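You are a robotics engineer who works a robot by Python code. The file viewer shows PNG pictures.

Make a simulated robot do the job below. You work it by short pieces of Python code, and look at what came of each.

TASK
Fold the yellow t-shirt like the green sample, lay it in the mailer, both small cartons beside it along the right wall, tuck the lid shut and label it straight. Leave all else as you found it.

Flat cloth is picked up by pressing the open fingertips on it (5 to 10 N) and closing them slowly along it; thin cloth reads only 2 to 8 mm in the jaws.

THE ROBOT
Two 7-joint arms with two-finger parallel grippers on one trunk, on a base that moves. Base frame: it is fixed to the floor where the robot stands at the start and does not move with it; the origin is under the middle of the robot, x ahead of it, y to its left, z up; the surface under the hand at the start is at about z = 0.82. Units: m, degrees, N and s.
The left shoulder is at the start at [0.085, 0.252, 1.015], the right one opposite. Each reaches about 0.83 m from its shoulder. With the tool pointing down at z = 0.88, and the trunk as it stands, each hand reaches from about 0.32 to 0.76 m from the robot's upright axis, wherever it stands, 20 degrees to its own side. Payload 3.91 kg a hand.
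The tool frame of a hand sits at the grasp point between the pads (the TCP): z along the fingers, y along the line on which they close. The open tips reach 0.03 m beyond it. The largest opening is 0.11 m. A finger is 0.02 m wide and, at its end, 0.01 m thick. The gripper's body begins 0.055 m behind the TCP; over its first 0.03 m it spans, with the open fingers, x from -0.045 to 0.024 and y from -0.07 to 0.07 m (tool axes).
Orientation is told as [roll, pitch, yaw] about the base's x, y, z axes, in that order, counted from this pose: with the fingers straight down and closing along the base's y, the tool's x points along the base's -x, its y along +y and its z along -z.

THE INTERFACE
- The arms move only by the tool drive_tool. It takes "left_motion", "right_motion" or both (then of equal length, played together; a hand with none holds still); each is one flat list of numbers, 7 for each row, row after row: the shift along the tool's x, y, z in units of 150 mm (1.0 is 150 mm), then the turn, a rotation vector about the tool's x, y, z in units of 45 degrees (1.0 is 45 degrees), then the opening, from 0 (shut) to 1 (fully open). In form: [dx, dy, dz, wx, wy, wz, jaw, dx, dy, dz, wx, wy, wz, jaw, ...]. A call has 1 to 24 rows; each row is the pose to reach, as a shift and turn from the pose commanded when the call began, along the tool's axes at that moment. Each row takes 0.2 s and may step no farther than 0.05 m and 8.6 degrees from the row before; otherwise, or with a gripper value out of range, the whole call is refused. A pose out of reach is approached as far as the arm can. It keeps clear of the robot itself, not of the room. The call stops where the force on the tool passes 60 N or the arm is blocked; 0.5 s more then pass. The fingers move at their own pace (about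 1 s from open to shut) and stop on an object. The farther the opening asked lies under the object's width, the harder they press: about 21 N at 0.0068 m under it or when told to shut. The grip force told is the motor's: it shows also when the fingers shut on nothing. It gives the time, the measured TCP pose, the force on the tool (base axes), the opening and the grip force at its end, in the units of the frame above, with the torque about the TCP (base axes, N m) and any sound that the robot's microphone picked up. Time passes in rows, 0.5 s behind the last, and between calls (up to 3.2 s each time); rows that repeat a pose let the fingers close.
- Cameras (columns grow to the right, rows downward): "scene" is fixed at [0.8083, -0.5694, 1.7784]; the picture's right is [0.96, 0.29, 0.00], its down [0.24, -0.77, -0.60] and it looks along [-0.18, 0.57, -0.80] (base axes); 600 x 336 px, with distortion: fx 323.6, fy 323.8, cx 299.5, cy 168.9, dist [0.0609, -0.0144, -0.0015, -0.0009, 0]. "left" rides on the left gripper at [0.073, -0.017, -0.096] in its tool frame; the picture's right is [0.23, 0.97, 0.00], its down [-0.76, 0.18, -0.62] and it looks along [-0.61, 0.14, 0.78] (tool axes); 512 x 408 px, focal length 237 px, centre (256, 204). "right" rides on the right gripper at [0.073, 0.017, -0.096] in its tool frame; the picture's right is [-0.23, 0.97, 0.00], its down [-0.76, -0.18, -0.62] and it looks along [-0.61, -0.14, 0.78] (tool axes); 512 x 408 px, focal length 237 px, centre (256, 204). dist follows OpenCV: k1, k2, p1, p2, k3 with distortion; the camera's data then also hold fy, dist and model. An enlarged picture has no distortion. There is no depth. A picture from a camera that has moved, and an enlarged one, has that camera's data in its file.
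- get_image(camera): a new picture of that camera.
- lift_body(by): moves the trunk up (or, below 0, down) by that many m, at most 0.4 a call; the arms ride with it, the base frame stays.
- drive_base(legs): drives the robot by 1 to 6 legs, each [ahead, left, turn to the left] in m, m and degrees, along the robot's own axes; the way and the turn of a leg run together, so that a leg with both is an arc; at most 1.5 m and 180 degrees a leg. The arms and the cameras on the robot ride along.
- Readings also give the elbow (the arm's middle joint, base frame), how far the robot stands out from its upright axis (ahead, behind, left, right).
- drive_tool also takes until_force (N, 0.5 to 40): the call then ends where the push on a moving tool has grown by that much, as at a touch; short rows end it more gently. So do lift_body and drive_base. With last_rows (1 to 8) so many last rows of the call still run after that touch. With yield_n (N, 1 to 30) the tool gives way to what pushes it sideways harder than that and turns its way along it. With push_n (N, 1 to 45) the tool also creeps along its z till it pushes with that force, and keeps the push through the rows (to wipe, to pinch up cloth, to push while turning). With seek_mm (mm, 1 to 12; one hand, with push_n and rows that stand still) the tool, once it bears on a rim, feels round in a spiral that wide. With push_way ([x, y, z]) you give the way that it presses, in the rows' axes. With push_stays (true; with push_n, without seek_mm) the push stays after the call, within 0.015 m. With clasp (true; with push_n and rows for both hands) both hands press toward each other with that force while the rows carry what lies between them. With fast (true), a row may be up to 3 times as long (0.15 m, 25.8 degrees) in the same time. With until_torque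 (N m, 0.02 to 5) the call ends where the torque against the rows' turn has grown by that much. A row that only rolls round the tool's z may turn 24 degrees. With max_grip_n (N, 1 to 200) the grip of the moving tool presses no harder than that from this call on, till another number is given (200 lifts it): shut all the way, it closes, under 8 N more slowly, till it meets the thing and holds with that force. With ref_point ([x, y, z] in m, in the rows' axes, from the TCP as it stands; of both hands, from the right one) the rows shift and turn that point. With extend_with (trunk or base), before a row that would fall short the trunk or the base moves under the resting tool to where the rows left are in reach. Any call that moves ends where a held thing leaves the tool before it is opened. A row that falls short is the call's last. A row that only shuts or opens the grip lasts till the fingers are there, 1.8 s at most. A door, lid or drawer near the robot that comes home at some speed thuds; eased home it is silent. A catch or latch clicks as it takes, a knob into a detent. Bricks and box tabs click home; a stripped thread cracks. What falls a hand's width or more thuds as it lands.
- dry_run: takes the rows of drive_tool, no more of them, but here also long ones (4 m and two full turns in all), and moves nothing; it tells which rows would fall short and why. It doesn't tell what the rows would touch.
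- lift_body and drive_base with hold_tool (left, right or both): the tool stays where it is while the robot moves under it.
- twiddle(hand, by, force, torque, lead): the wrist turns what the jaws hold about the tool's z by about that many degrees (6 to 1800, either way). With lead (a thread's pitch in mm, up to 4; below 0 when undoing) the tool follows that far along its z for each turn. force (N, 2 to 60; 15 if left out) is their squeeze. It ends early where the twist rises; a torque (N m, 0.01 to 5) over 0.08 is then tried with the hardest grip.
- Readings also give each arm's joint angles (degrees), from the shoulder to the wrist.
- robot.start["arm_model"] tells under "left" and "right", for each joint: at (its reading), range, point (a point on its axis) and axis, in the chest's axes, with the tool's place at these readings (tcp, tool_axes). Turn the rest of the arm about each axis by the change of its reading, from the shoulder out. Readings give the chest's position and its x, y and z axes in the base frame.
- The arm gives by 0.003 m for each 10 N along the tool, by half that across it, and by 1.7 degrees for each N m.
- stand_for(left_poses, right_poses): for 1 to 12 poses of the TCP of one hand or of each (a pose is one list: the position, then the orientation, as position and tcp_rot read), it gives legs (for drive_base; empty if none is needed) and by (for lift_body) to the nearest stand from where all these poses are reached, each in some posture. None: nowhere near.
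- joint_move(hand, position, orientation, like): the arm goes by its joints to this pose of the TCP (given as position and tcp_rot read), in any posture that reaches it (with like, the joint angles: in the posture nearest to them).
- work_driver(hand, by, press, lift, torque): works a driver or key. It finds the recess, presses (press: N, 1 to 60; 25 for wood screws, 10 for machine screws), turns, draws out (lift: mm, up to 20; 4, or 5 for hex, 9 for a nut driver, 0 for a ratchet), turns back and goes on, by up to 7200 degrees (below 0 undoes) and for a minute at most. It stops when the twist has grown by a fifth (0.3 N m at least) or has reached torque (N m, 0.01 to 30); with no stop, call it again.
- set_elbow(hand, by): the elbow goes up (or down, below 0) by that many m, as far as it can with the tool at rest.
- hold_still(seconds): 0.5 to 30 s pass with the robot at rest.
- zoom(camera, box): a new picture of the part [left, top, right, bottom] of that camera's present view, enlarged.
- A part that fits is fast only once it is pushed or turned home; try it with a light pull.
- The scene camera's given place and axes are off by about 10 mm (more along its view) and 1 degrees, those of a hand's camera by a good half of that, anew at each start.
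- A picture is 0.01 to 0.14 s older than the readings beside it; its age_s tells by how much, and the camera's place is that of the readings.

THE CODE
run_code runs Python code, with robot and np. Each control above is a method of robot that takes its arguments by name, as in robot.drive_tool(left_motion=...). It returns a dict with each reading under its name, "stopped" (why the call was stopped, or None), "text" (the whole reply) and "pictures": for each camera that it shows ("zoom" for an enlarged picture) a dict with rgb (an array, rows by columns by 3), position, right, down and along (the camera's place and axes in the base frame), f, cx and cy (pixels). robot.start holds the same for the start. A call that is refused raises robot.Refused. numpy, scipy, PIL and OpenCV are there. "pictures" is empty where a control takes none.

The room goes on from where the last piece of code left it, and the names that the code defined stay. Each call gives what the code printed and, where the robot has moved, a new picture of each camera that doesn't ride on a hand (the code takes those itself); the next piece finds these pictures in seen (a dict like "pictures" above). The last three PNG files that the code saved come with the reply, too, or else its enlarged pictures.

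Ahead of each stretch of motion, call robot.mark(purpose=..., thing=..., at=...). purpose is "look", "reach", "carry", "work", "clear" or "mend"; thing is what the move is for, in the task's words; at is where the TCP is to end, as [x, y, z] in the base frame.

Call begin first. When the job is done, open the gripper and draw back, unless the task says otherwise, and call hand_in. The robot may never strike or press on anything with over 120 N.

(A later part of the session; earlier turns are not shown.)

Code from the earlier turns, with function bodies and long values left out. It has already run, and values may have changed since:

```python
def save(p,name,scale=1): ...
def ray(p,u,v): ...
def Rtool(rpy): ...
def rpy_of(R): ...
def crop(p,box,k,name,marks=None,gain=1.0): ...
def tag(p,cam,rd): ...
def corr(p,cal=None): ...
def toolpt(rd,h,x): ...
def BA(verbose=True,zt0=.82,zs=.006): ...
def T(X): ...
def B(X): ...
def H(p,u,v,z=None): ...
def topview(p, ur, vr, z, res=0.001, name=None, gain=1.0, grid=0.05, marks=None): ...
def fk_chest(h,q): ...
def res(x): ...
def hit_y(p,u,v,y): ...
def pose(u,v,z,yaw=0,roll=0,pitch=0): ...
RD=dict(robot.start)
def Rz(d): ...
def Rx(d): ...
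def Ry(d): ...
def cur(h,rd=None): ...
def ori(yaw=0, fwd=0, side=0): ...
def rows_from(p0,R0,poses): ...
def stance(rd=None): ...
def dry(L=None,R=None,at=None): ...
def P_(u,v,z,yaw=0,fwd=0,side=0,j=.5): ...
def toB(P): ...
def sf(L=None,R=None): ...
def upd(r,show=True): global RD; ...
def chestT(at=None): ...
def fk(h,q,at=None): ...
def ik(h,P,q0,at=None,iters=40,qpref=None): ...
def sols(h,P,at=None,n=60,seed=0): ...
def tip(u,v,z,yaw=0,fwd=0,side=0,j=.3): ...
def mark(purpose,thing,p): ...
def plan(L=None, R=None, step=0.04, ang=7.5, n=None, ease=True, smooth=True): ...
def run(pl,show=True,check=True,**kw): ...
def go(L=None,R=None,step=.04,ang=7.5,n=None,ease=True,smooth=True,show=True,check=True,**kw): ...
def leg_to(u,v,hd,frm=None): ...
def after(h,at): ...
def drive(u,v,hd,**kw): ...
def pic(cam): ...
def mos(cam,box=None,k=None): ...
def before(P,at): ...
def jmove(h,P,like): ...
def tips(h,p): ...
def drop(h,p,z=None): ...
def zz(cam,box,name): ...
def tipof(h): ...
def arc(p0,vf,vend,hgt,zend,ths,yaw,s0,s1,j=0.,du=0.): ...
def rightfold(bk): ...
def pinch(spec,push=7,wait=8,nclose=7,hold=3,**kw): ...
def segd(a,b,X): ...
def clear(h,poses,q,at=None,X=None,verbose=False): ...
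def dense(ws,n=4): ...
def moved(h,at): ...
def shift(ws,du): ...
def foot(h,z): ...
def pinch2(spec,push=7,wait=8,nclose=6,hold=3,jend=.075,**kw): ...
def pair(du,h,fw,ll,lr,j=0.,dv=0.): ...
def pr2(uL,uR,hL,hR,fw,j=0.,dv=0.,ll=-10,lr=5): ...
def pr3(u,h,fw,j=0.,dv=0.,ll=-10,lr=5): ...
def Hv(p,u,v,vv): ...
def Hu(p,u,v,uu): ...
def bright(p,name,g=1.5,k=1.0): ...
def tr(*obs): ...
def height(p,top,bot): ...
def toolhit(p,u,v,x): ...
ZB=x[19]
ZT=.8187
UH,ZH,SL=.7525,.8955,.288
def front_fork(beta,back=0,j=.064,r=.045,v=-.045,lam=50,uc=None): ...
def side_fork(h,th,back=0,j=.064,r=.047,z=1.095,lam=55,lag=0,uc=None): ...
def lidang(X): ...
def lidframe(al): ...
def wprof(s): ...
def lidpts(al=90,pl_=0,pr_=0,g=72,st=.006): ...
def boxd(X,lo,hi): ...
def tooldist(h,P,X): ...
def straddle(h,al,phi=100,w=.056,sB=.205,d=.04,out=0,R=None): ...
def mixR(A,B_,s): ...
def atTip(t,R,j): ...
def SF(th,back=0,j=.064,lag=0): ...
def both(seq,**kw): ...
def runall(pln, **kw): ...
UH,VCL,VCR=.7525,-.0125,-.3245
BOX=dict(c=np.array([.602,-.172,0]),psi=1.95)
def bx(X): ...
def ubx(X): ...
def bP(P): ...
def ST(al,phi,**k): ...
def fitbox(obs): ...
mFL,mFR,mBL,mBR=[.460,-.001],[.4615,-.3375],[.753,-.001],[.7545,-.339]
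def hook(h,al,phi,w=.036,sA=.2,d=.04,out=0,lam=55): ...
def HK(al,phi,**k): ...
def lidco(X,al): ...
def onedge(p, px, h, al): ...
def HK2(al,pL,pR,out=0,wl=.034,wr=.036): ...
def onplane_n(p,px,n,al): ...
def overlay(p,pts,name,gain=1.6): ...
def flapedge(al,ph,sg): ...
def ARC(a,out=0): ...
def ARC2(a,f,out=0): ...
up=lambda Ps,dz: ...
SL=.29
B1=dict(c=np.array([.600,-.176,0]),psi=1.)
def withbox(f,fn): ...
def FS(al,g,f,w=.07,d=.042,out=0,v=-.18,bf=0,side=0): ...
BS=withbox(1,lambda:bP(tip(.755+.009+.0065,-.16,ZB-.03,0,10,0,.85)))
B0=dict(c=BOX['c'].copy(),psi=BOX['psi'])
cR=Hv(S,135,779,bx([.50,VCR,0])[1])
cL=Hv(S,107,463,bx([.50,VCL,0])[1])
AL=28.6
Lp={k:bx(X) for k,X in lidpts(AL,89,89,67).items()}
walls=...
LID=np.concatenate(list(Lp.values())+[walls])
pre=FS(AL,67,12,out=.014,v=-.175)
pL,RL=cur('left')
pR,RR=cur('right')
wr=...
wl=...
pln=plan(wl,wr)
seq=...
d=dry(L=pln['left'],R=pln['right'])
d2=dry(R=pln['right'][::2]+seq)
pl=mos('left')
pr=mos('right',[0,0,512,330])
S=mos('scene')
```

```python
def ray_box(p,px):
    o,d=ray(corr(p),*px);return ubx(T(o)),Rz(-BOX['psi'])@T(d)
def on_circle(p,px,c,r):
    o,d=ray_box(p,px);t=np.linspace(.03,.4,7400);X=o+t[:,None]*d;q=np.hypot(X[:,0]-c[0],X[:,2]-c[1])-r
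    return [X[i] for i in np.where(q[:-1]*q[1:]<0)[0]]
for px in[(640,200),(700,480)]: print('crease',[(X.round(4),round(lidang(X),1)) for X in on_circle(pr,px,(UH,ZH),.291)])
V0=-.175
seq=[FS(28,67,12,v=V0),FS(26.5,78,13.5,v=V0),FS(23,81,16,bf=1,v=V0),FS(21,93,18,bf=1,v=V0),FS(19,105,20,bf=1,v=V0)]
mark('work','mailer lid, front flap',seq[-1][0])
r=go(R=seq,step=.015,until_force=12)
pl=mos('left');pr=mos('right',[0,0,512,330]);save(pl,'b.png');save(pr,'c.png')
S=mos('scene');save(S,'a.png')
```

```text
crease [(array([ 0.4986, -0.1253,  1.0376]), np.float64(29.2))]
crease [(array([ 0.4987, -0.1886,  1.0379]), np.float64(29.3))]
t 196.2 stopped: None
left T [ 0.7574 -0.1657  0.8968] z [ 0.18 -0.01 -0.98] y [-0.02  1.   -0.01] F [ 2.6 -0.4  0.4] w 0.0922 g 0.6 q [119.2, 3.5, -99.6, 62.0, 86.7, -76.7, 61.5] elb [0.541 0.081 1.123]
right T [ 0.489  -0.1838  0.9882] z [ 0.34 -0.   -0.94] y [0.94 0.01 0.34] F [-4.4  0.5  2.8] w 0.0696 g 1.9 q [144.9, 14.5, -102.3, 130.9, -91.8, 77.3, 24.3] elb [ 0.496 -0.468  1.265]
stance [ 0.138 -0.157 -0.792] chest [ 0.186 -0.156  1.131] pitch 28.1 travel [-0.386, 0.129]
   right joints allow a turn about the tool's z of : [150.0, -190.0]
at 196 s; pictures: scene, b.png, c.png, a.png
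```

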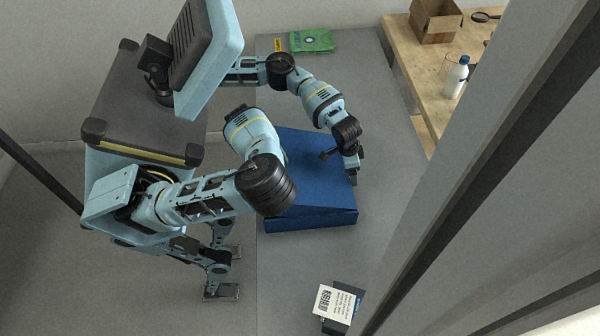

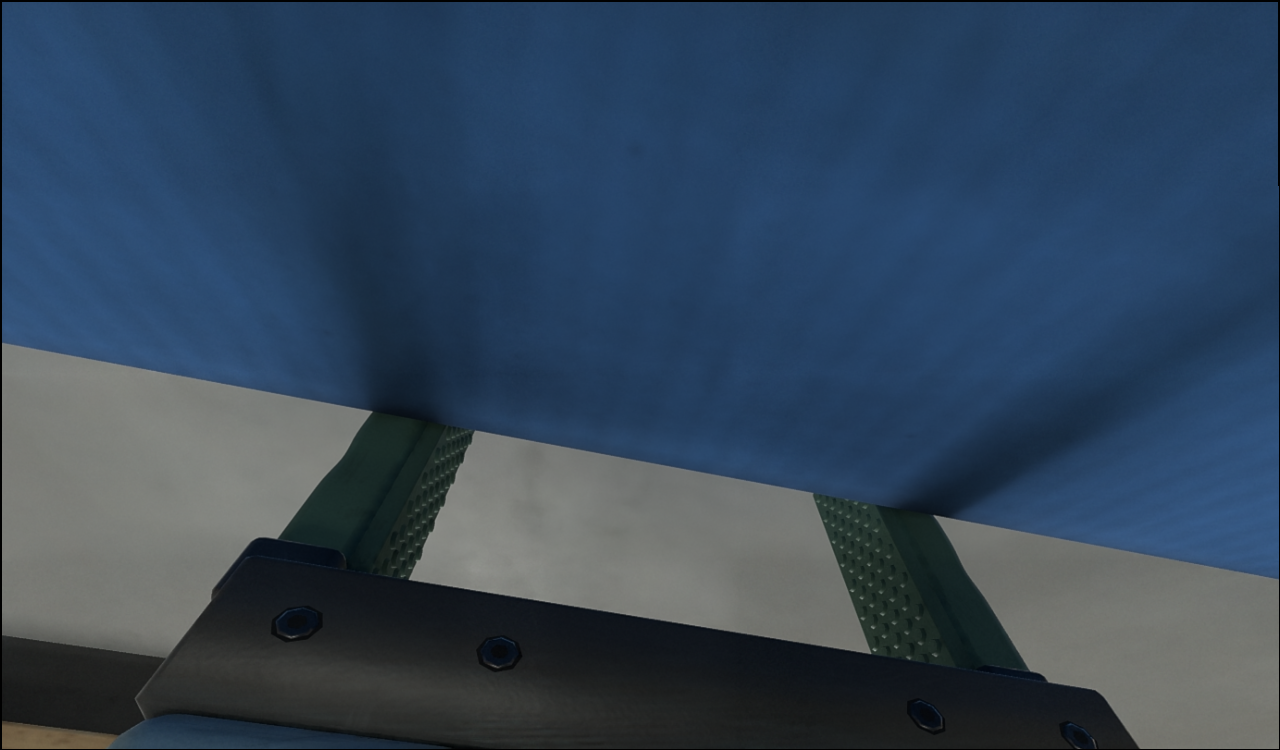

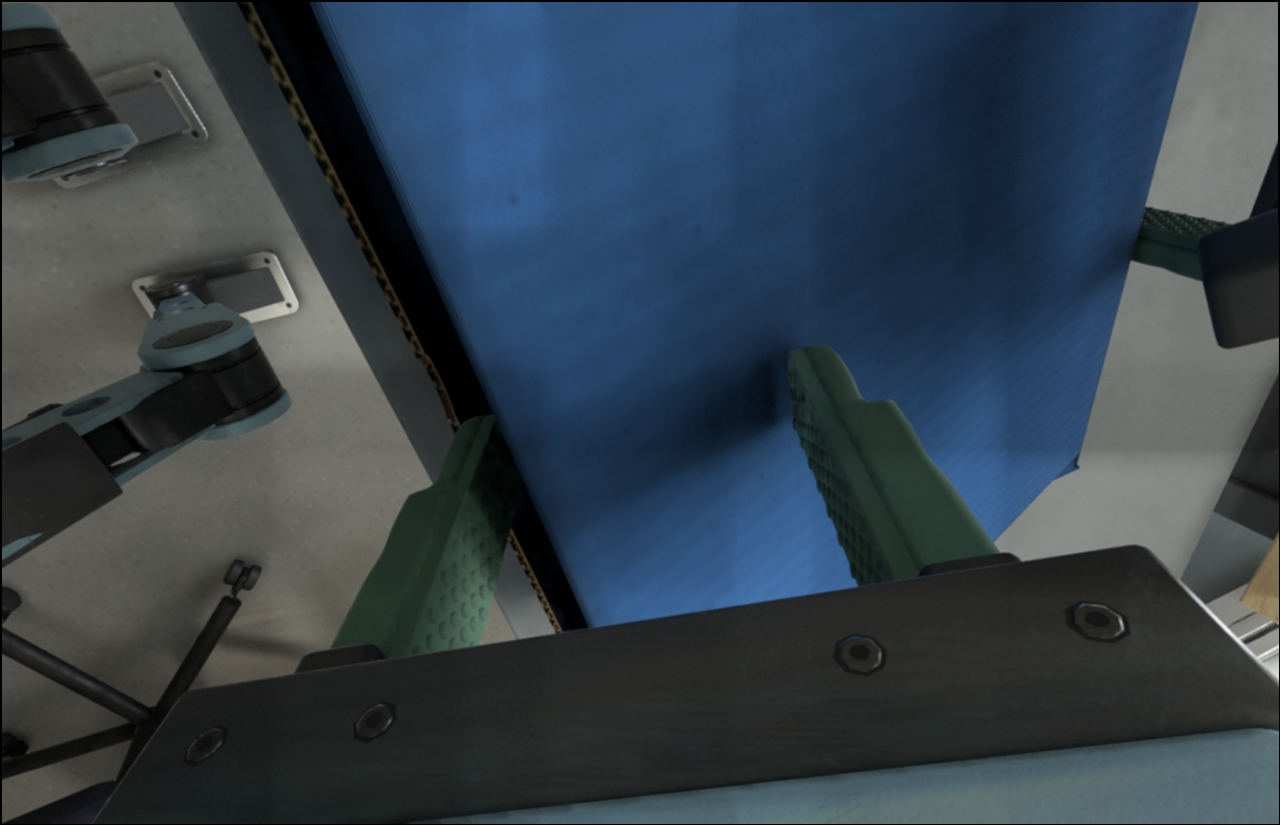

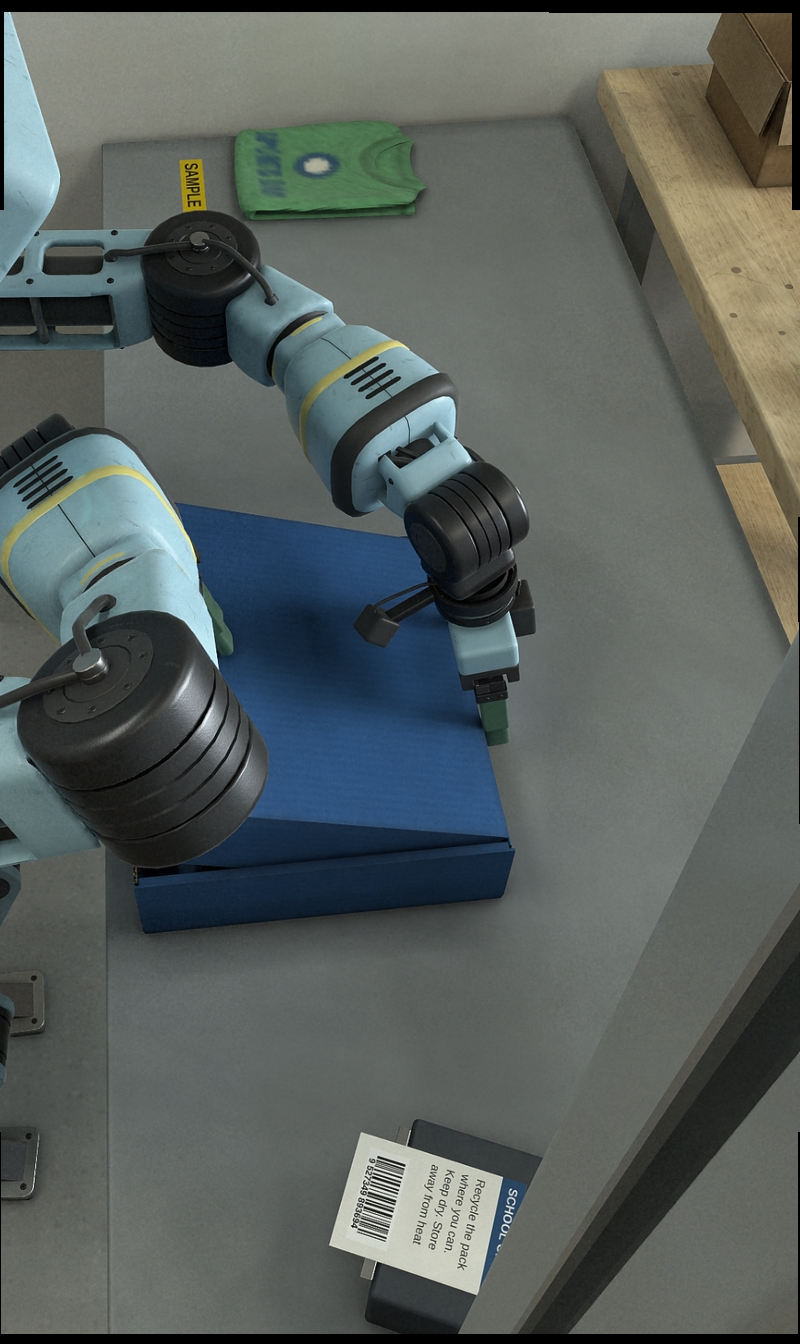

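```python
fitbox([(mBR,H(S,515,849,ZB)),(mFR,H(S,134,884,ZB)),(mBR,H(pr,1078,469,ZB))])
print('front wall (pr)',[H(pr,x,y,ZB).round(4) for x,y in[(255,20),(380,280),(550,615)]],[ubx(H(pr,x,y,ZB)).round(4) for x,y in[(255,20),(380,280),(550,615)]])
print('hinge (pl)',[H(pl,x,y,ZB+.002).round(4) for x,y in[(100,361),(640,461),(1200,565)]],'hinge (pr)',[H(pr,x,y,ZB+.002).round(4) for x,y in[(1190,30),(1100,370)]])
for px in[(322,20),(445,300),(585,610)]: print('crease',[(X.round(4),round(lidang(X),1)) for X in on_circle(pr,px,(UH,ZH),.2915)])
p,R=cur('right');w=RD['right_width'];Bp=ubx(p+R@[0,-w/2,.029]);Ap=ubx(p+R@[0,w/2,.029]);print(Bp,Ap)
for al in(17,18,19):
    b=lidco(bx(Bp),al);print(al,b,'gamma',np.degrees(np.arctan2(b[1],b[0]-.0015-SL)),lidco(bx(Ap),al))
```

```text
box [ 0.6008 -0.1781] 0.19 resid [[-0.0002, -0.0038], [0.0031, -0.0], [-0.0029, 0.0038]]
front wall (pr) [array([ 0.4506, -0.0906,  0.8953]), array([ 0.4504, -0.1485,  0.8953]), array([ 0.4534, -0.2947,  0.8953])] [array([ 0.4572, -0.081 ,  0.8953]), array([ 0.4568, -0.1388,  0.8953]), array([ 0.4592, -0.2851,  0.8953])]
hinge (pl) [array([ 0.7498, -0.2738,  0.8973]), array([ 0.7462, -0.1735,  0.8973]), array([ 0.7416, -0.0459,  0.8973])] hinge (pr) [array([ 0.7408, -0.1524,  0.8973]), array([ 0.744 , -0.2862,  0.8973])]
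crease [(array([ 0.4729, -0.0918,  0.9781]), np.float64(16.5)), (array([ 0.4688, -0.0773,  0.8285]), np.float64(-13.3))]
crease [(array([ 0.4733, -0.1285,  0.9792]), np.float64(16.7)), (array([ 0.4695, -0.1668,  0.8258]), np.float64(-13.8))]
crease [(array([ 0.4748, -0.2022,  0.9842]), np.float64(17.7)), (array([ 0.473 , -0.3729,  0.8128]), np.float64(-16.5))]
[ 0.4723 -0.1747  0.9491] [ 0.5377 -0.174   0.9727]
17 [ 0.2837  0.0306 -0.1747] gamma 104.30027744918554 [ 0.2279 -0.011  -0.174 ]
18 [ 0.2831  0.0356 -0.1747] gamma 103.27639704231592 [ 0.2281 -0.0071 -0.174 ]
19 [ 0.2824  0.0405 -0.1747] gamma 102.66355060567355 [ 0.2282 -0.0031 -0.174 ]
at 196 s; pictures: none, as the robot has not moved
```

```python
BOX.update(c=np.array([.597,-.178,0]),psi=1.2);B0=dict(c=BOX['c'].copy(),psi=1.2)
cs=[on_circle(pr,px,(UH,ZH),.2915)[0] for px in[(322,20),(445,300),(585,610)]];al=np.mean([lidang(X) for X in cs]);print(al,cs)
p,R=cur('right');w=RD['right_width'];b=lidco(p+R@[0,-w/2,.029],al);print(b,np.degrees(np.arctan2(b[1],b[0]-.0015-SL)))
def FB(a,f,ds=0,w=.07):
    R=Rz(BOX['psi'])@ori(-90,f,0);s_,n_=lidframe(a)
    return (bx(np.array([UH,b[2],ZH])+(b[0]+ds)*s_+b[1]*n_)-R@[0,-w/2,.029],R,w/.11)
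seq=[FB(15,20.5),FB(12,21),FB(8.5,22,.001)]
print([P[0].round(4) for P in seq],p)
r=go(R=seq,step=.012,until_force=6)
pr=mos('right',[0,0,512,330]);save(pr,'c.png')
S=mos('scene');save(S,'a.png')
```

```text
19.870256598009366 [array([ 0.4785, -0.0913,  0.9951]), array([ 0.4782, -0.1226,  0.9942]), array([ 0.4783, -0.1898,  0.9944])]
[ 0.2783  0.0436 -0.1725] 106.8438085517274
[array([ 0.4851, -0.1838,  0.9648]), array([ 0.4836, -0.1839,  0.9503]), array([ 0.4815, -0.1839,  0.9337])] [ 0.489  -0.1838  0.9882]
t 198.2 stopped: stopped in row 4 (right hand): the force on the tool changed by as much as was asked; the commanded pose now lies on the row's line, as far along as the tool got
left T [ 0.7586 -0.1651  0.8971] z [ 0.18 -0.   -0.98] y [-0.03  1.   -0.01] F [ 3.1 -0.6 -0.3] w 0.0925 g 0.0 q [119.2, 3.4, -99.6, 61.8, 86.6, -76.8, 61.9] elb [0.541 0.08  1.123]
right T [ 0.484  -0.1833  0.96  ] z [ 0.36  0.01 -0.93] y [0.93 0.02 0.36] F [-3.7  0.7  0.8] w 0.0696 g 1.8 q [142.1, 12.8, -105.3, 133.0, -98.4, 76.6, 28.7] elb [ 0.504 -0.459  1.249]
stance [ 0.138 -0.157 -0.792] chest [ 0.186 -0.156  1.131] pitch 28.1 travel [-0.386, 0.128]
   right joints allow a turn about the tool's z of : [150.0, -200.0]
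   stopped in row 4 (right hand) : the force on the tool changed by as much as was asked; the commanded pose now lies on the row's line, as far along as the tool got
at 198 s; pictures: scene, c.png, a.png
```

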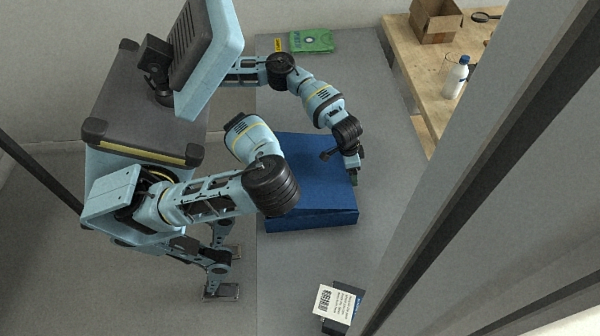

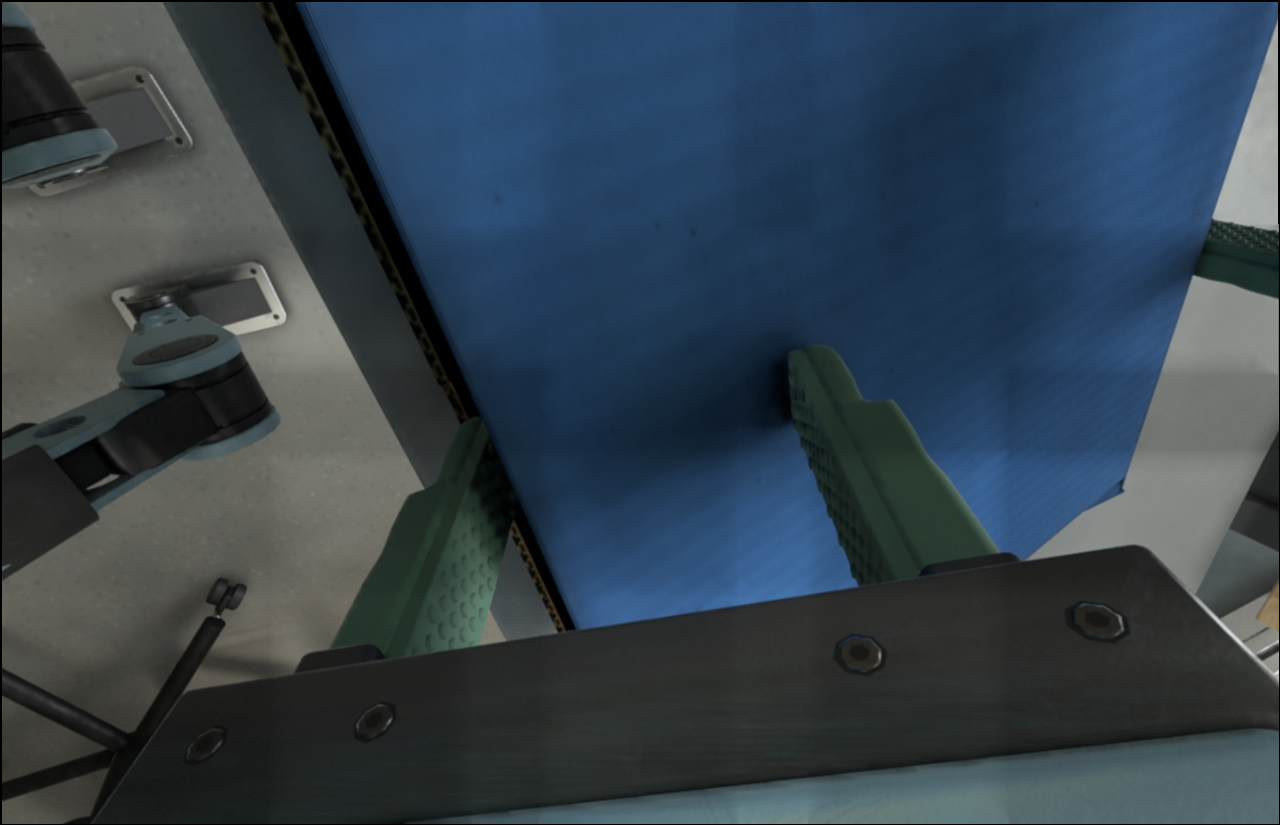

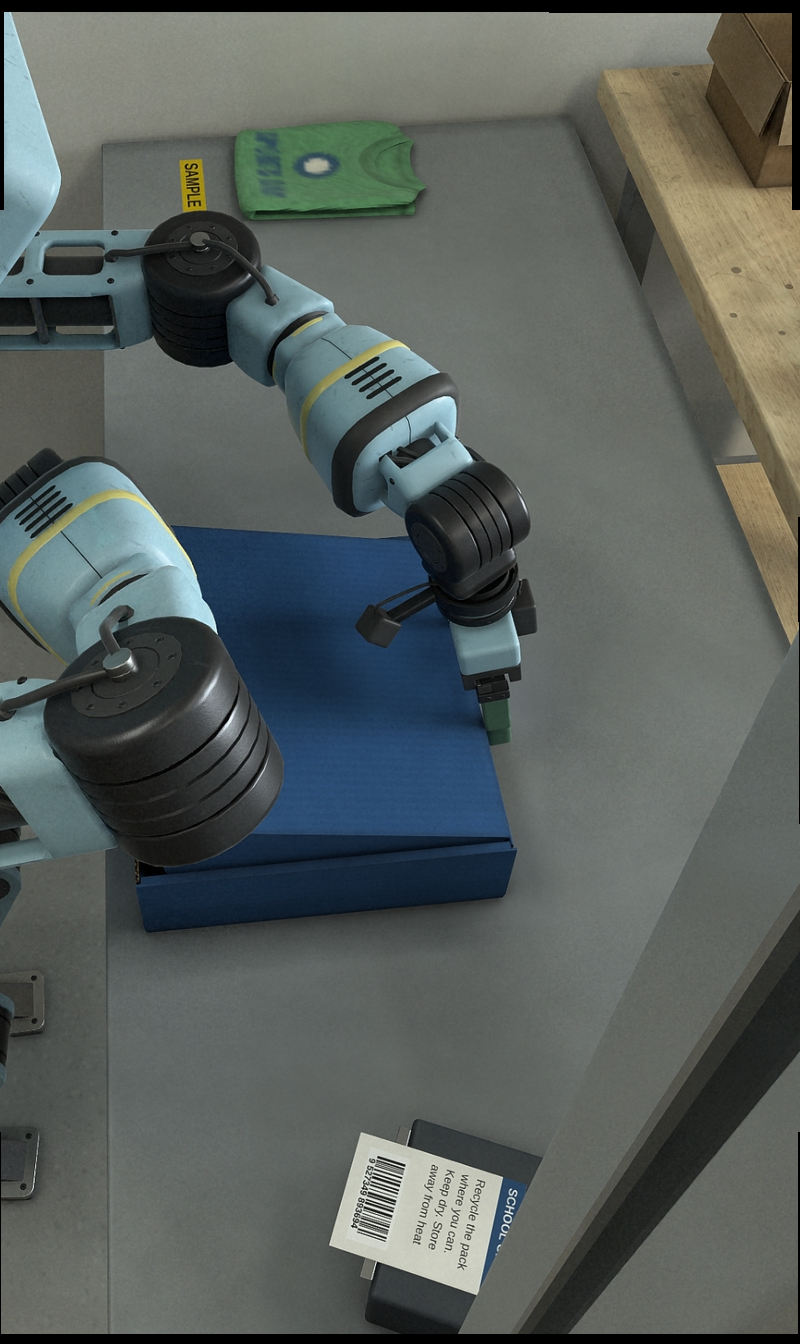

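```python
z=robot.zoom(camera='right',box=[90,0,210,130])['pictures']['zoom'];z=tag(z,'right',RD);bright(z,'b.png',4,2)
z2=robot.zoom(camera='scene',box=[255,195,315,240])['pictures']['zoom'];z2=tag(z2,'scene',RD);bright(z2,'a.png',3,2)
z3=robot.zoom(camera='right',box=[180,180,260,260])['pictures']['zoom'];z3=tag(z3,'right',RD);bright(z3,'c.png',4,2)
print([ubx(H(pr,x,y,ZB)).round(4) for x,y in[(275,20),(395,275),(560,615)]])
cs=[on_circle(pr,px,(UH,ZH),.2915)[0] for px in[(306,20),(430,300),(570,615)]];print(cs,[lidang(X) for X in cs])
c=Hv(S,260,834,bx([.55,VCR,0])[1]);print(ubx(c),lidang(ubx(c)));c=Hv(S,180,527,bx([.5,VCL,0])[1]);print(ubx(c),lidang(ubx(c)))
```

```text
[array([ 0.4642, -0.0818,  0.8953]), array([ 0.4639, -0.1302,  0.8953]), array([ 0.4646, -0.2555,  0.8953])]
[array([ 0.4713, -0.0911,  0.9722]), array([ 0.471 , -0.1202,  0.9711]), array([ 0.4703, -0.1858,  0.9687])] [np.float64(15.2619956186444), np.float64(15.02285744216561), np.float64(14.533773989284077)]
[ 0.5583 -0.3247  0.9339] 11.175040035738718
[ 0.5178 -0.0129  0.948 ] 12.620611616852196
at 198 s; pictures: b.png, a.png, c.png
```

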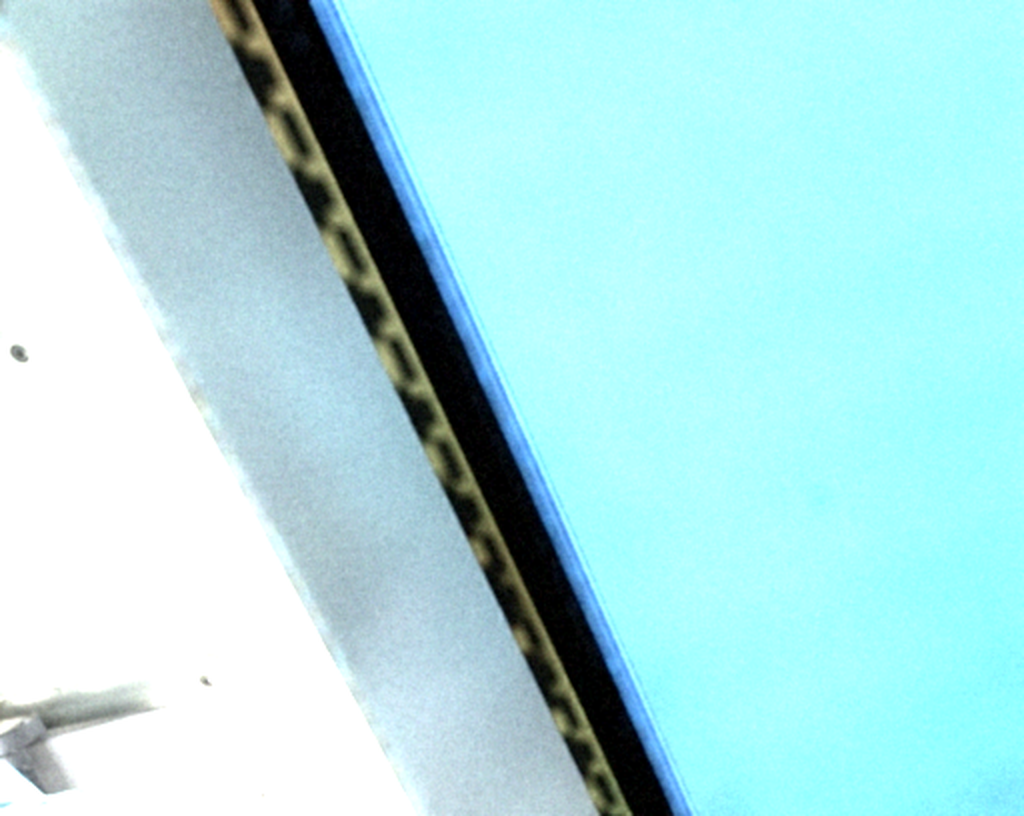

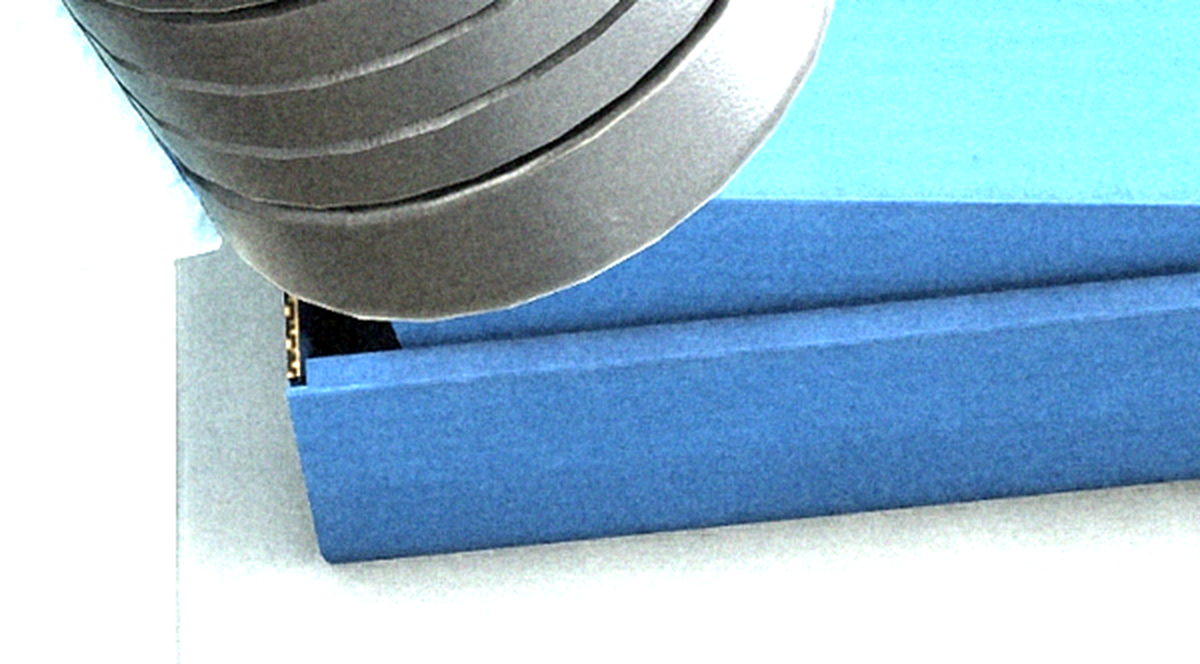

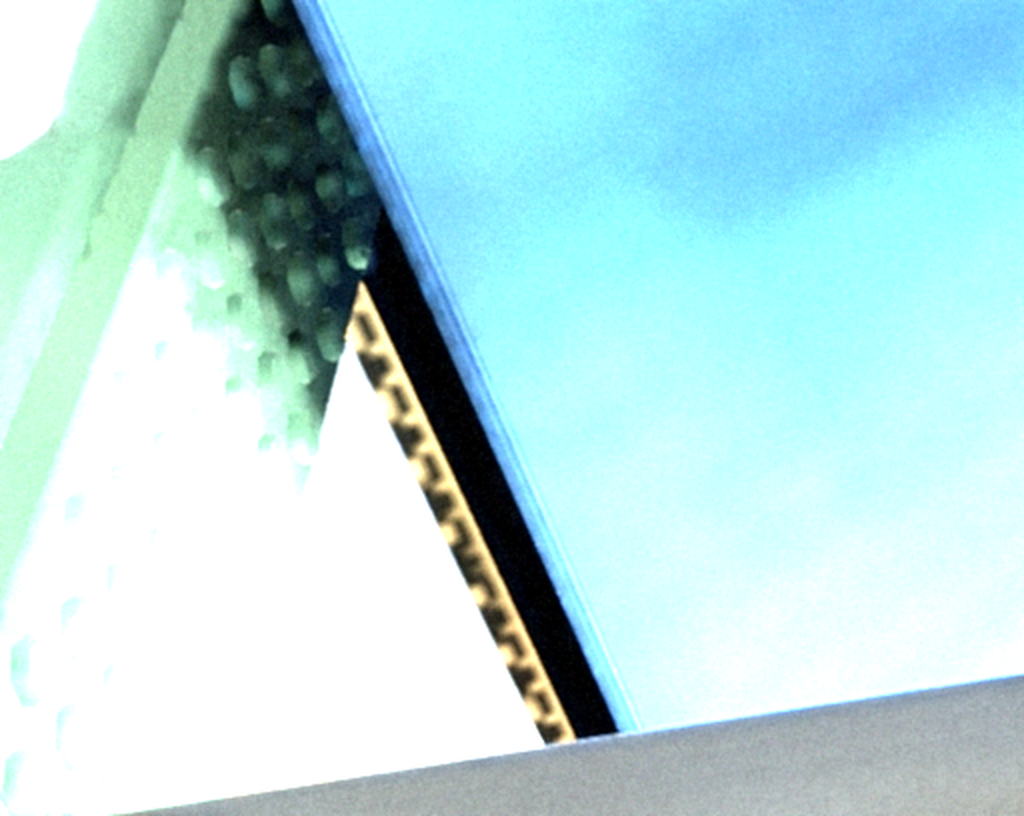

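```python
p0=cur('right')[0].copy()
seq=[FB(12,21),FB(8.5,22,.001)]
r=go(R=seq,step=.004,until_force=10)
print(cur('right')[0]-p0)
pr=mos('right',[0,0,512,330]);save(pr,'c.png')
S=mos('scene');save(S,'a.png')
```

```text
t 200.4 stopped: stopped in row 8 (right hand): the force on the tool changed by as much as was asked; the commanded pose now lies on the row's line, as far along as the tool got
left T [ 0.7599 -0.1646  0.8974] z [ 0.18 -0.   -0.98] y [-0.03  1.   -0.01] F [ 3.7 -0.4 -0.2] w 0.0922 g 0.1 q [119.2, 3.4, -99.6, 61.5, 86.5, -76.8, 62.1] elb [0.542 0.08  1.123]
right T [ 0.4825 -0.1843  0.9388] z [ 0.37  0.01 -0.93] y [0.93 0.02 0.37] F [-4.3  0.1 -0.6] w 0.0696 g 2.0 q [139.8, 11.6, -107.8, 133.8, -103.4, 76.6, 31.8] elb [ 0.51  -0.452  1.236]
stance [ 0.138 -0.157 -0.792] chest [ 0.186 -0.156  1.131] pitch 28.1 travel [-0.386, 0.128]
   right joints allow a turn about the tool's z of : [150.0, -210.0]
   stopped in row 8 (right hand) : the force on the tool changed by as much as was asked; the commanded pose now lies on the row's line, as far along as the tool got
[-0.0015 -0.001  -0.0212]
at 200 s; pictures: scene, c.png, a.png
```

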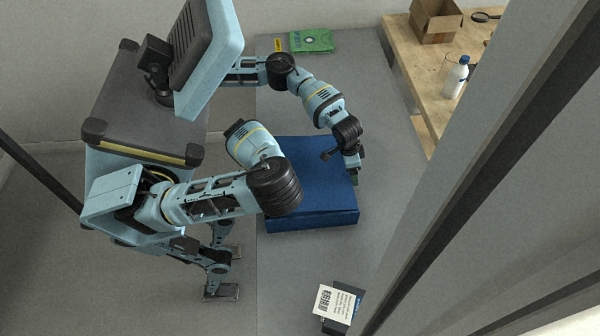

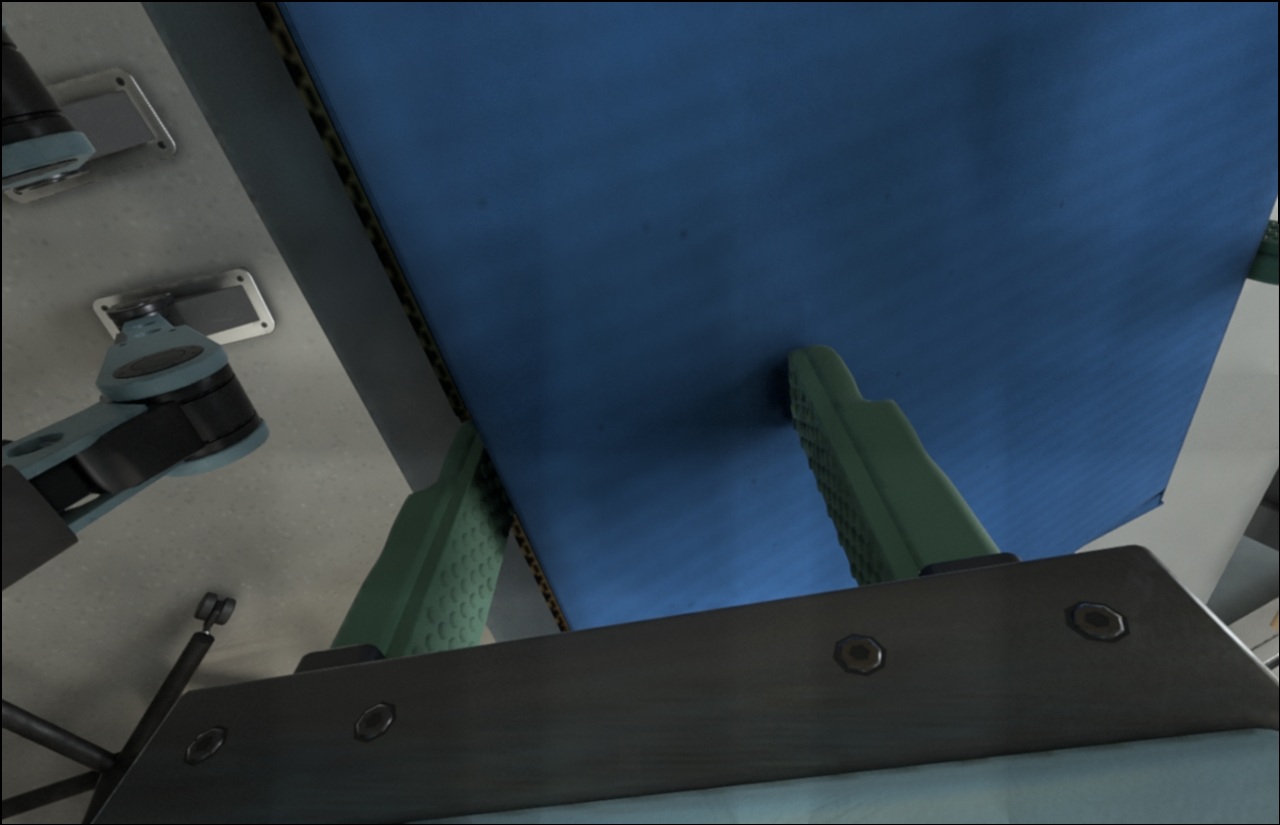

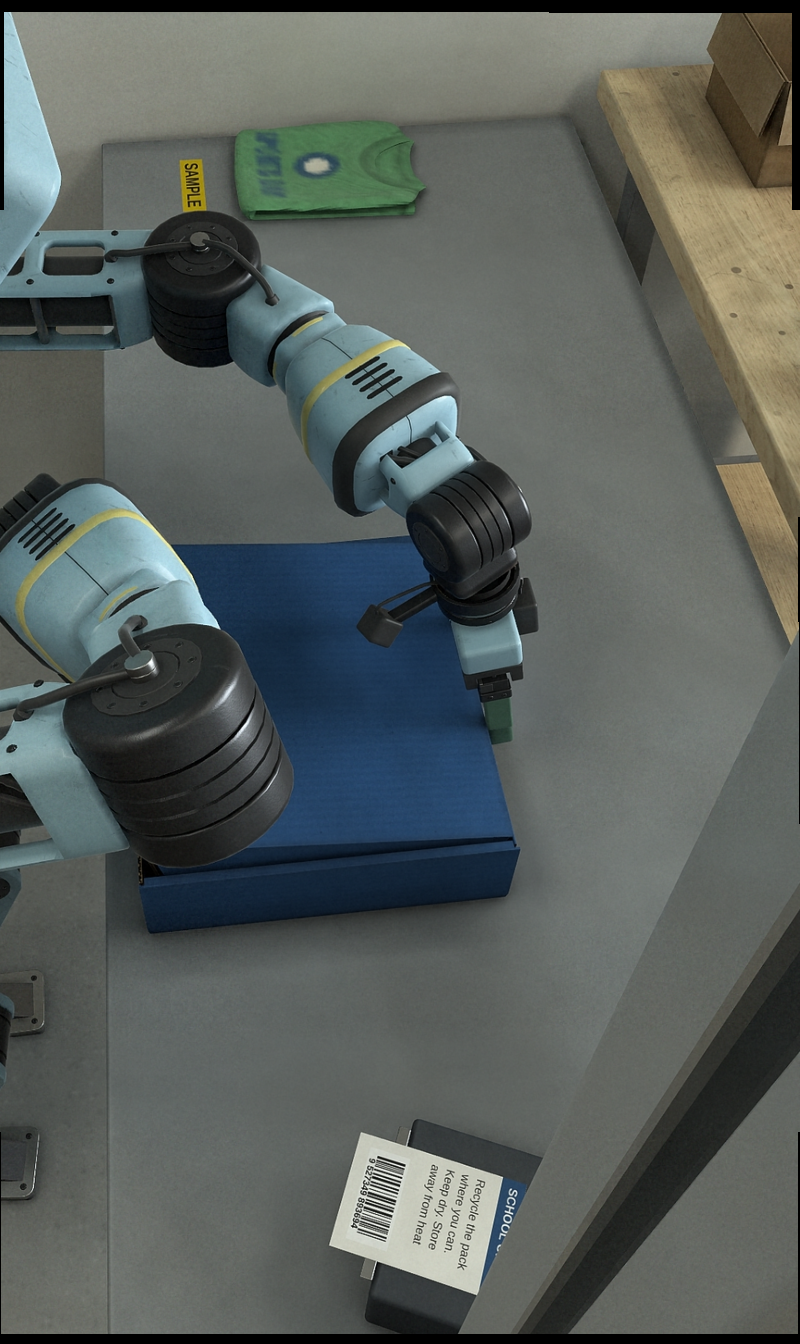

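```python
p,R=cur('right');w=RD['right_width'];A0=p+R@[0,w/2,.029];print(A0,ubx(A0))
def FA(A,f,w):
    R=Rz(BOX['psi'])@ori(-90,f,0);return (np.array(A)-R@[0,w/2,.029],R,w/.11)
r=go(R=[FA(A0+[0,0,.0005],15,.085),FA(A0,8,.1)],step=.012,ang=5,show=False)
print(r['stopped'],RD['right_contact_force'])
Ae=np.array([A0[0]-.002,A0[1],ZH-.008])
mark('work','mailer lid',FA(Ae,8,.1)[0])
r=go(R=[FA(Ae,8,.1)],step=.005,until_force=16)
p,R=cur('right');print('A',p+R@[0,RD['right_width']/2,.03])
pr=mos('right',[0,0,512,330]);save(pr,'c.png')
S=mos('scene');save(S,'a.png')
```

```text
[ 0.5256 -0.1833  0.9249] [ 0.5355 -0.1728  0.9249]
None [0.2, 0.1, 0.4]
t 204.0 stopped: stopped in row 9 (right hand): the force on the tool changed by as much as was asked; the commanded pose now lies on the row's line, as far along as the tool got
left T [ 0.7592 -0.1648  0.8972] z [ 0.18 -0.   -0.98] y [-0.03  1.   -0.01] F [ 0.3 -0.1 -0.3] w 0.0922 g 0.0 q [119.2, 3.4, -99.7, 61.7, 86.5, -76.8, 62.0] elb [0.541 0.08  1.123]
right T [ 0.4714 -0.1849  0.9168] z [ 0.15  0.01 -0.99] y [0.99 0.02 0.15] F [ 1.  -0.3  3.7] w 0.1009 g 1.1 q [134.7, 14.3, -107.2, 129.2, -94.0, 72.9, 22.5] elb [ 0.517 -0.468  1.208]
stance [ 0.138 -0.157 -0.792] chest [ 0.186 -0.156  1.131] pitch 28.1 travel [-0.386, 0.128]
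   right joints allow a turn about the tool's z of : [150.0, -190.0]
   stopped in row 9 (right hand) : the force on the tool changed by as much as was asked; the commanded pose now lies on the row's line, as far along as the tool got
A [ 0.5258 -0.1837  0.8949]
at 204 s; pictures: scene, c.png, a.png
```

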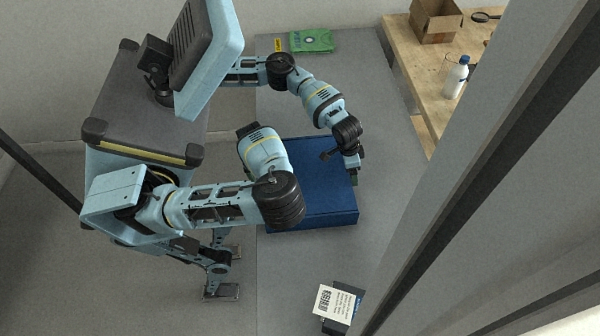

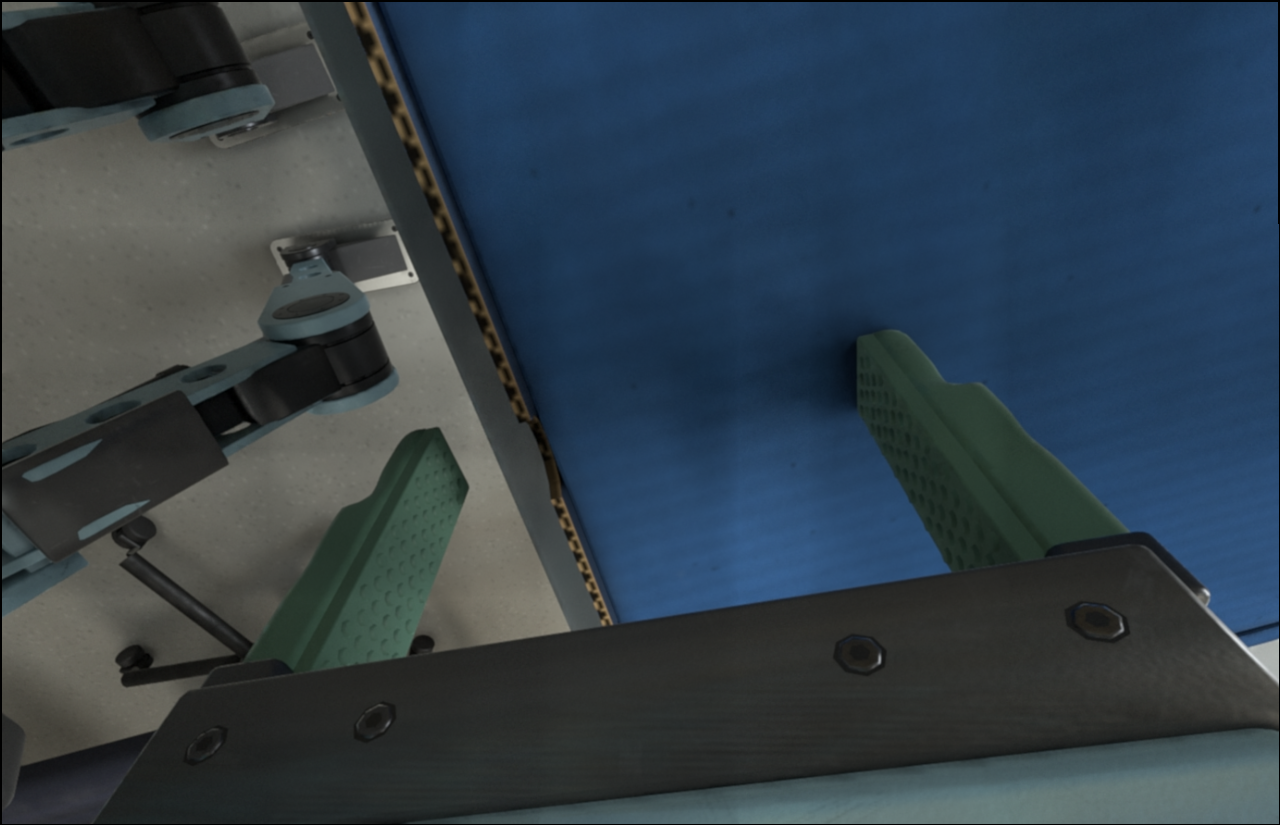

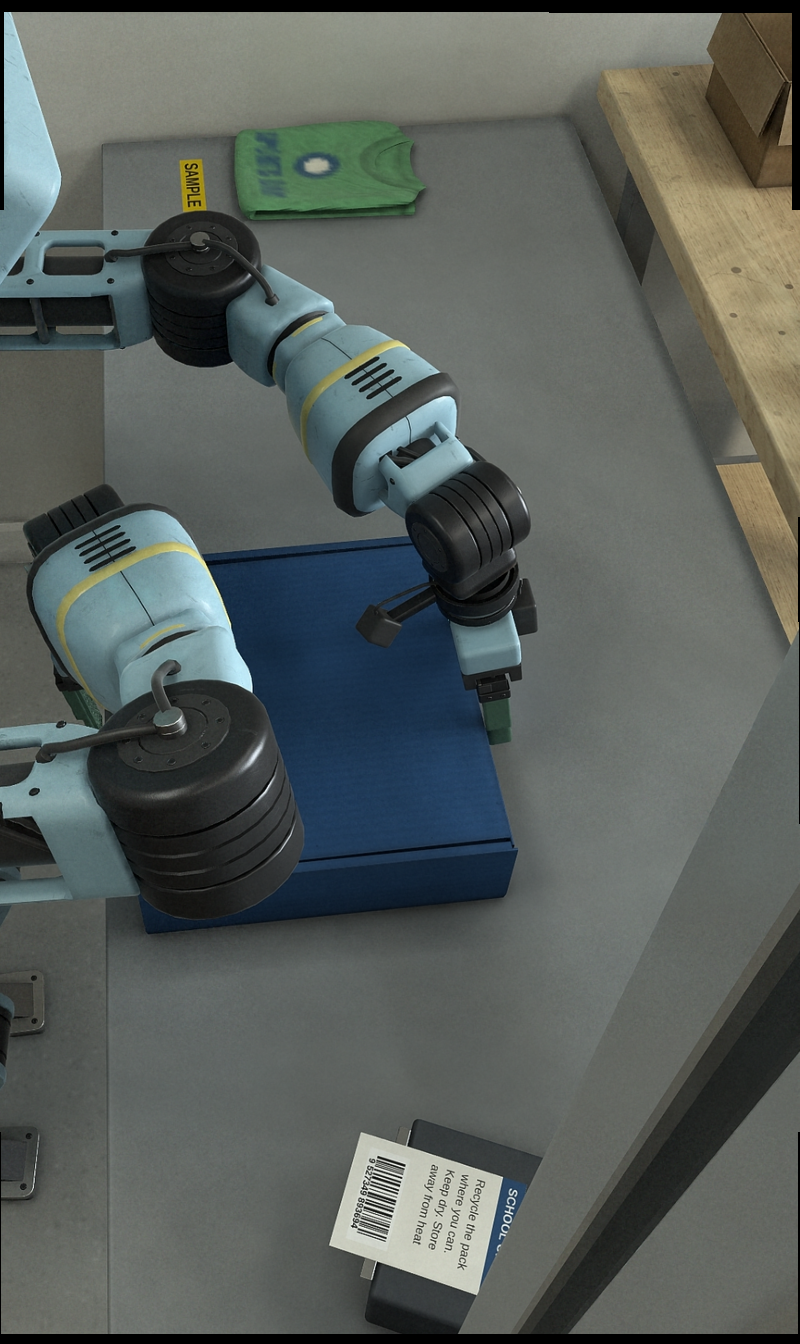

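```python
LN=np.array([.591,-.586,.8943]);LAZ=-22.8
def LP(ins,dz=0,tau=14,j=.28,az=None,lat=0):
    az=LAZ if az is None else az
    R=Rz(az)@ori(-90,90-tau,0);a=Rz(az)@[1,0,0]
    return atTip(LN+ins*a+lat*(Rz(az)@[0,1,0])+[0,0,dz],R,j)
at=(0.02,-0.16,-10)
upR=(cur('right')[0]+[0.01,0,.075],cur('right')[1],.6)
upL=atTip([.77,-.10,.975],ori(-20,8,-12),.3)
def aft(P,at):
    u,v,hd=stance();D=Rz(at[2]-hd);return (D@(P[0]-[u,v,0])+[at[0],at[1],0],D@P[1],P[2])
print(aft(upR,at)[0],aft(upL,at)[0])
pre=LP(-.04,.012)
R0=aft(upR,at)
wr=[R0,(np.array([.45,-.39,1.0]),mixR(R0[1],pre[1],.4),.45),(np.array([.495,-.51,.95]),mixR(R0[1],pre[1],.85),.3),pre,LP(.016),LP(-.02,.06)]
def PL(u,v,z,tau,az=1,j=0): return atTip([u,v,z],Rz(az)@ori(-90,90-tau,0),j)
wr+=[PL(.54,-.38,1.0,15,-10),PL(.555,-.178,.97,20),PL(.555,-.178,.912,35),PL(.50,-.178,.94,35)]
q,info=clear('right',dense(wr,3),np.array(RD['right_joint angles']),at,verbose=True);print(info)
print(dry(R=wr,at=at)['text'][:400])
print(dry(L=[aft(upL,at),tip(.64,-.178,ZB,-90,5,-15,0),tip(.60,-.178,ZB,-90,0,-15,.9)],at=at)['text'][:400])
```

```text
[ 0.3549 -0.2424  0.9918] [ 0.6502 -0.1981  1.0041]
      [ 0.355 -0.242  0.992] [142.  17. -99. 127. -81.  77.  15.] [ 0.32 -0.54  1.25] 0.026 0.0
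      [ 0.387 -0.292  0.995] [ 144.   24. -104.  130.  -90.   78.   14.] [ 0.3  -0.58  1.25] 0.013 0.0
      [ 0.418 -0.341  0.997] [ 146.   31. -108.  132. -101.   78.   13.] [ 0.28 -0.61  1.25] -0.001 0.0
      [ 0.45 -0.39  1.  ] [ 146.   38. -113.  133. -113.   78.   12.] [ 0.26 -0.64  1.24] -0.001 0.0
      [ 0.465 -0.43   0.983] [ 144.   42. -120.  136. -131.   79.   17.] [ 0.24 -0.66  1.23] 0.018 0.0
      [ 0.48  -0.47   0.967] [ 141.   47. -126.  136. -150.   81.   21.] [ 0.23 -0.68  1.2 ] 0.006 0.0
      [ 0.495 -0.51   0.95 ] [ 150.   37. -141.  131. -150.   78.   34.] [ 0.25 -0.65  1.25] 0.036 0.039
      [ 0.506 -0.526  0.938] [ 148.   36. -141.  128. -150.   78.   34.] [ 0.26 -0.64  1.24] 0.038 0.056
      [ 0.517 -0.543  0.926] [ 146.   35. -141.  124. -150.   79.   35.] [ 0.27 -0.64  1.23] 0.03 0.072
      [ 0.527 -0.559  0.914] [ 144.   34. -141.  119. -150.   79.   36.] [ 0.28 -0.63  1.23] 0.025 0.087
      [ 0.544 -0.566  0.91 ] [ 143.   34. -141.  115. -150.   75.   34.] [ 0.28 -0.63  1.22] 0.033 0.087
      [ 0.562 -0.574  0.906] [ 142.   34. -141.  110. -150.   71.   32.] [ 0.28 -0.63  1.22] 0.043 0.087
      [ 0.579 -0.581  0.902] [ 141.   33. -141.  106. -150.   68.   31.] [ 0.28 -0.63  1.21] 0.055 0.086
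      [ 0.568 -0.576  0.922] [ 144.   35. -141.  110. -150.   70.   31.] [ 0.27 -0.64  1.22] 0.052 0.082
      [ 0.557 -0.572  0.942] [ 147.   37. -141.  115. -150.   71.   30.] [ 0.26 -0.64  1.24] 0.054 0.077
      [ 0.546 -0.567  0.962] [ 150.   39. -141.  119. -150.   73.   30.] [ 0.25 -0.65  1.25] 0.061 0.071
      [ 0.534 -0.503  0.977] [ 152.   30. -141.  125. -150.   79.   37.] [ 0.27 -0.61  1.27] 0.028 0.058
      [ 0.523 -0.439  0.992] [ 155.   20. -141.  130. -150.   82.   46.] [ 0.29 -0.56  1.29] -0.017 0.041
      [ 0.511 -0.375  1.008] [ 153.   17. -140.  134. -160.   85.   50.] [ 0.3  -0.55  1.29] -0.035 0.0
      [ 0.517 -0.309  0.999] [ 150.    9. -134.  129. -155.   85.   49.] [ 0.32 -0.5   1.28] -0.058 0.0
      [ 0.522 -0.244  0.989] [ 147.    1. -129.  123. -151.   84.   46.] [ 0.34 -0.45  1.27] -0.057 0.0
      [ 0.527 -0.178  0.98 ] [ 145.   -6. -125.  115. -148.   81.   43.] [ 0.35 -0.41  1.25] -0.057 0.0
      [ 0.528 -0.178  0.963] [ 143.   -6. -125.  114. -145.   77.   41.] [ 0.35 -0.41  1.25] -0.057 0.0
      [ 0.529 -0.178  0.946] [ 142.   -5. -125.  112. -142.   73.   38.] [ 0.35 -0.42  1.24] -0.057 0.0
      [ 0.53  -0.178  0.929] [ 141.   -5. -125.  110. -138.   69.   36.] [ 0.36 -0.42  1.23] -0.058 0.0
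      [ 0.512 -0.178  0.939] [ 142.   -5. -123.  114. -137.   72.   37.] [ 0.35 -0.42  1.24] -0.058 0.0
      [ 0.494 -0.178  0.948] [ 144.   -4. -122.  117. -136.   74.   38.] [ 0.35 -0.42  1.25] -0.059 0.0
      [ 0.475 -0.178  0.957] [ 145.   -4. -120.  121. -134.   76.   40.] [ 0.35 -0.42  1.26] -0.058 0.0
{'lid': np.float64(-0.059), 'elbow_v': np.float64(-0.411), 'elbow_z': np.float64(1.2), 'err': np.float64(0.087), 'margin': 4}
right hand would fall short: row 4, 5, 6, 7, 8, 9, 10 (row 4: joint 3, 5 at its end (1 is at the shoulder); short by 0.07 m and 10.0 degrees; another posture of the arm reaches the last pose; with extend_with the robot looks for a place from which the rows are in reach)
every row is in reach
at 204 s; pictures: scene
```

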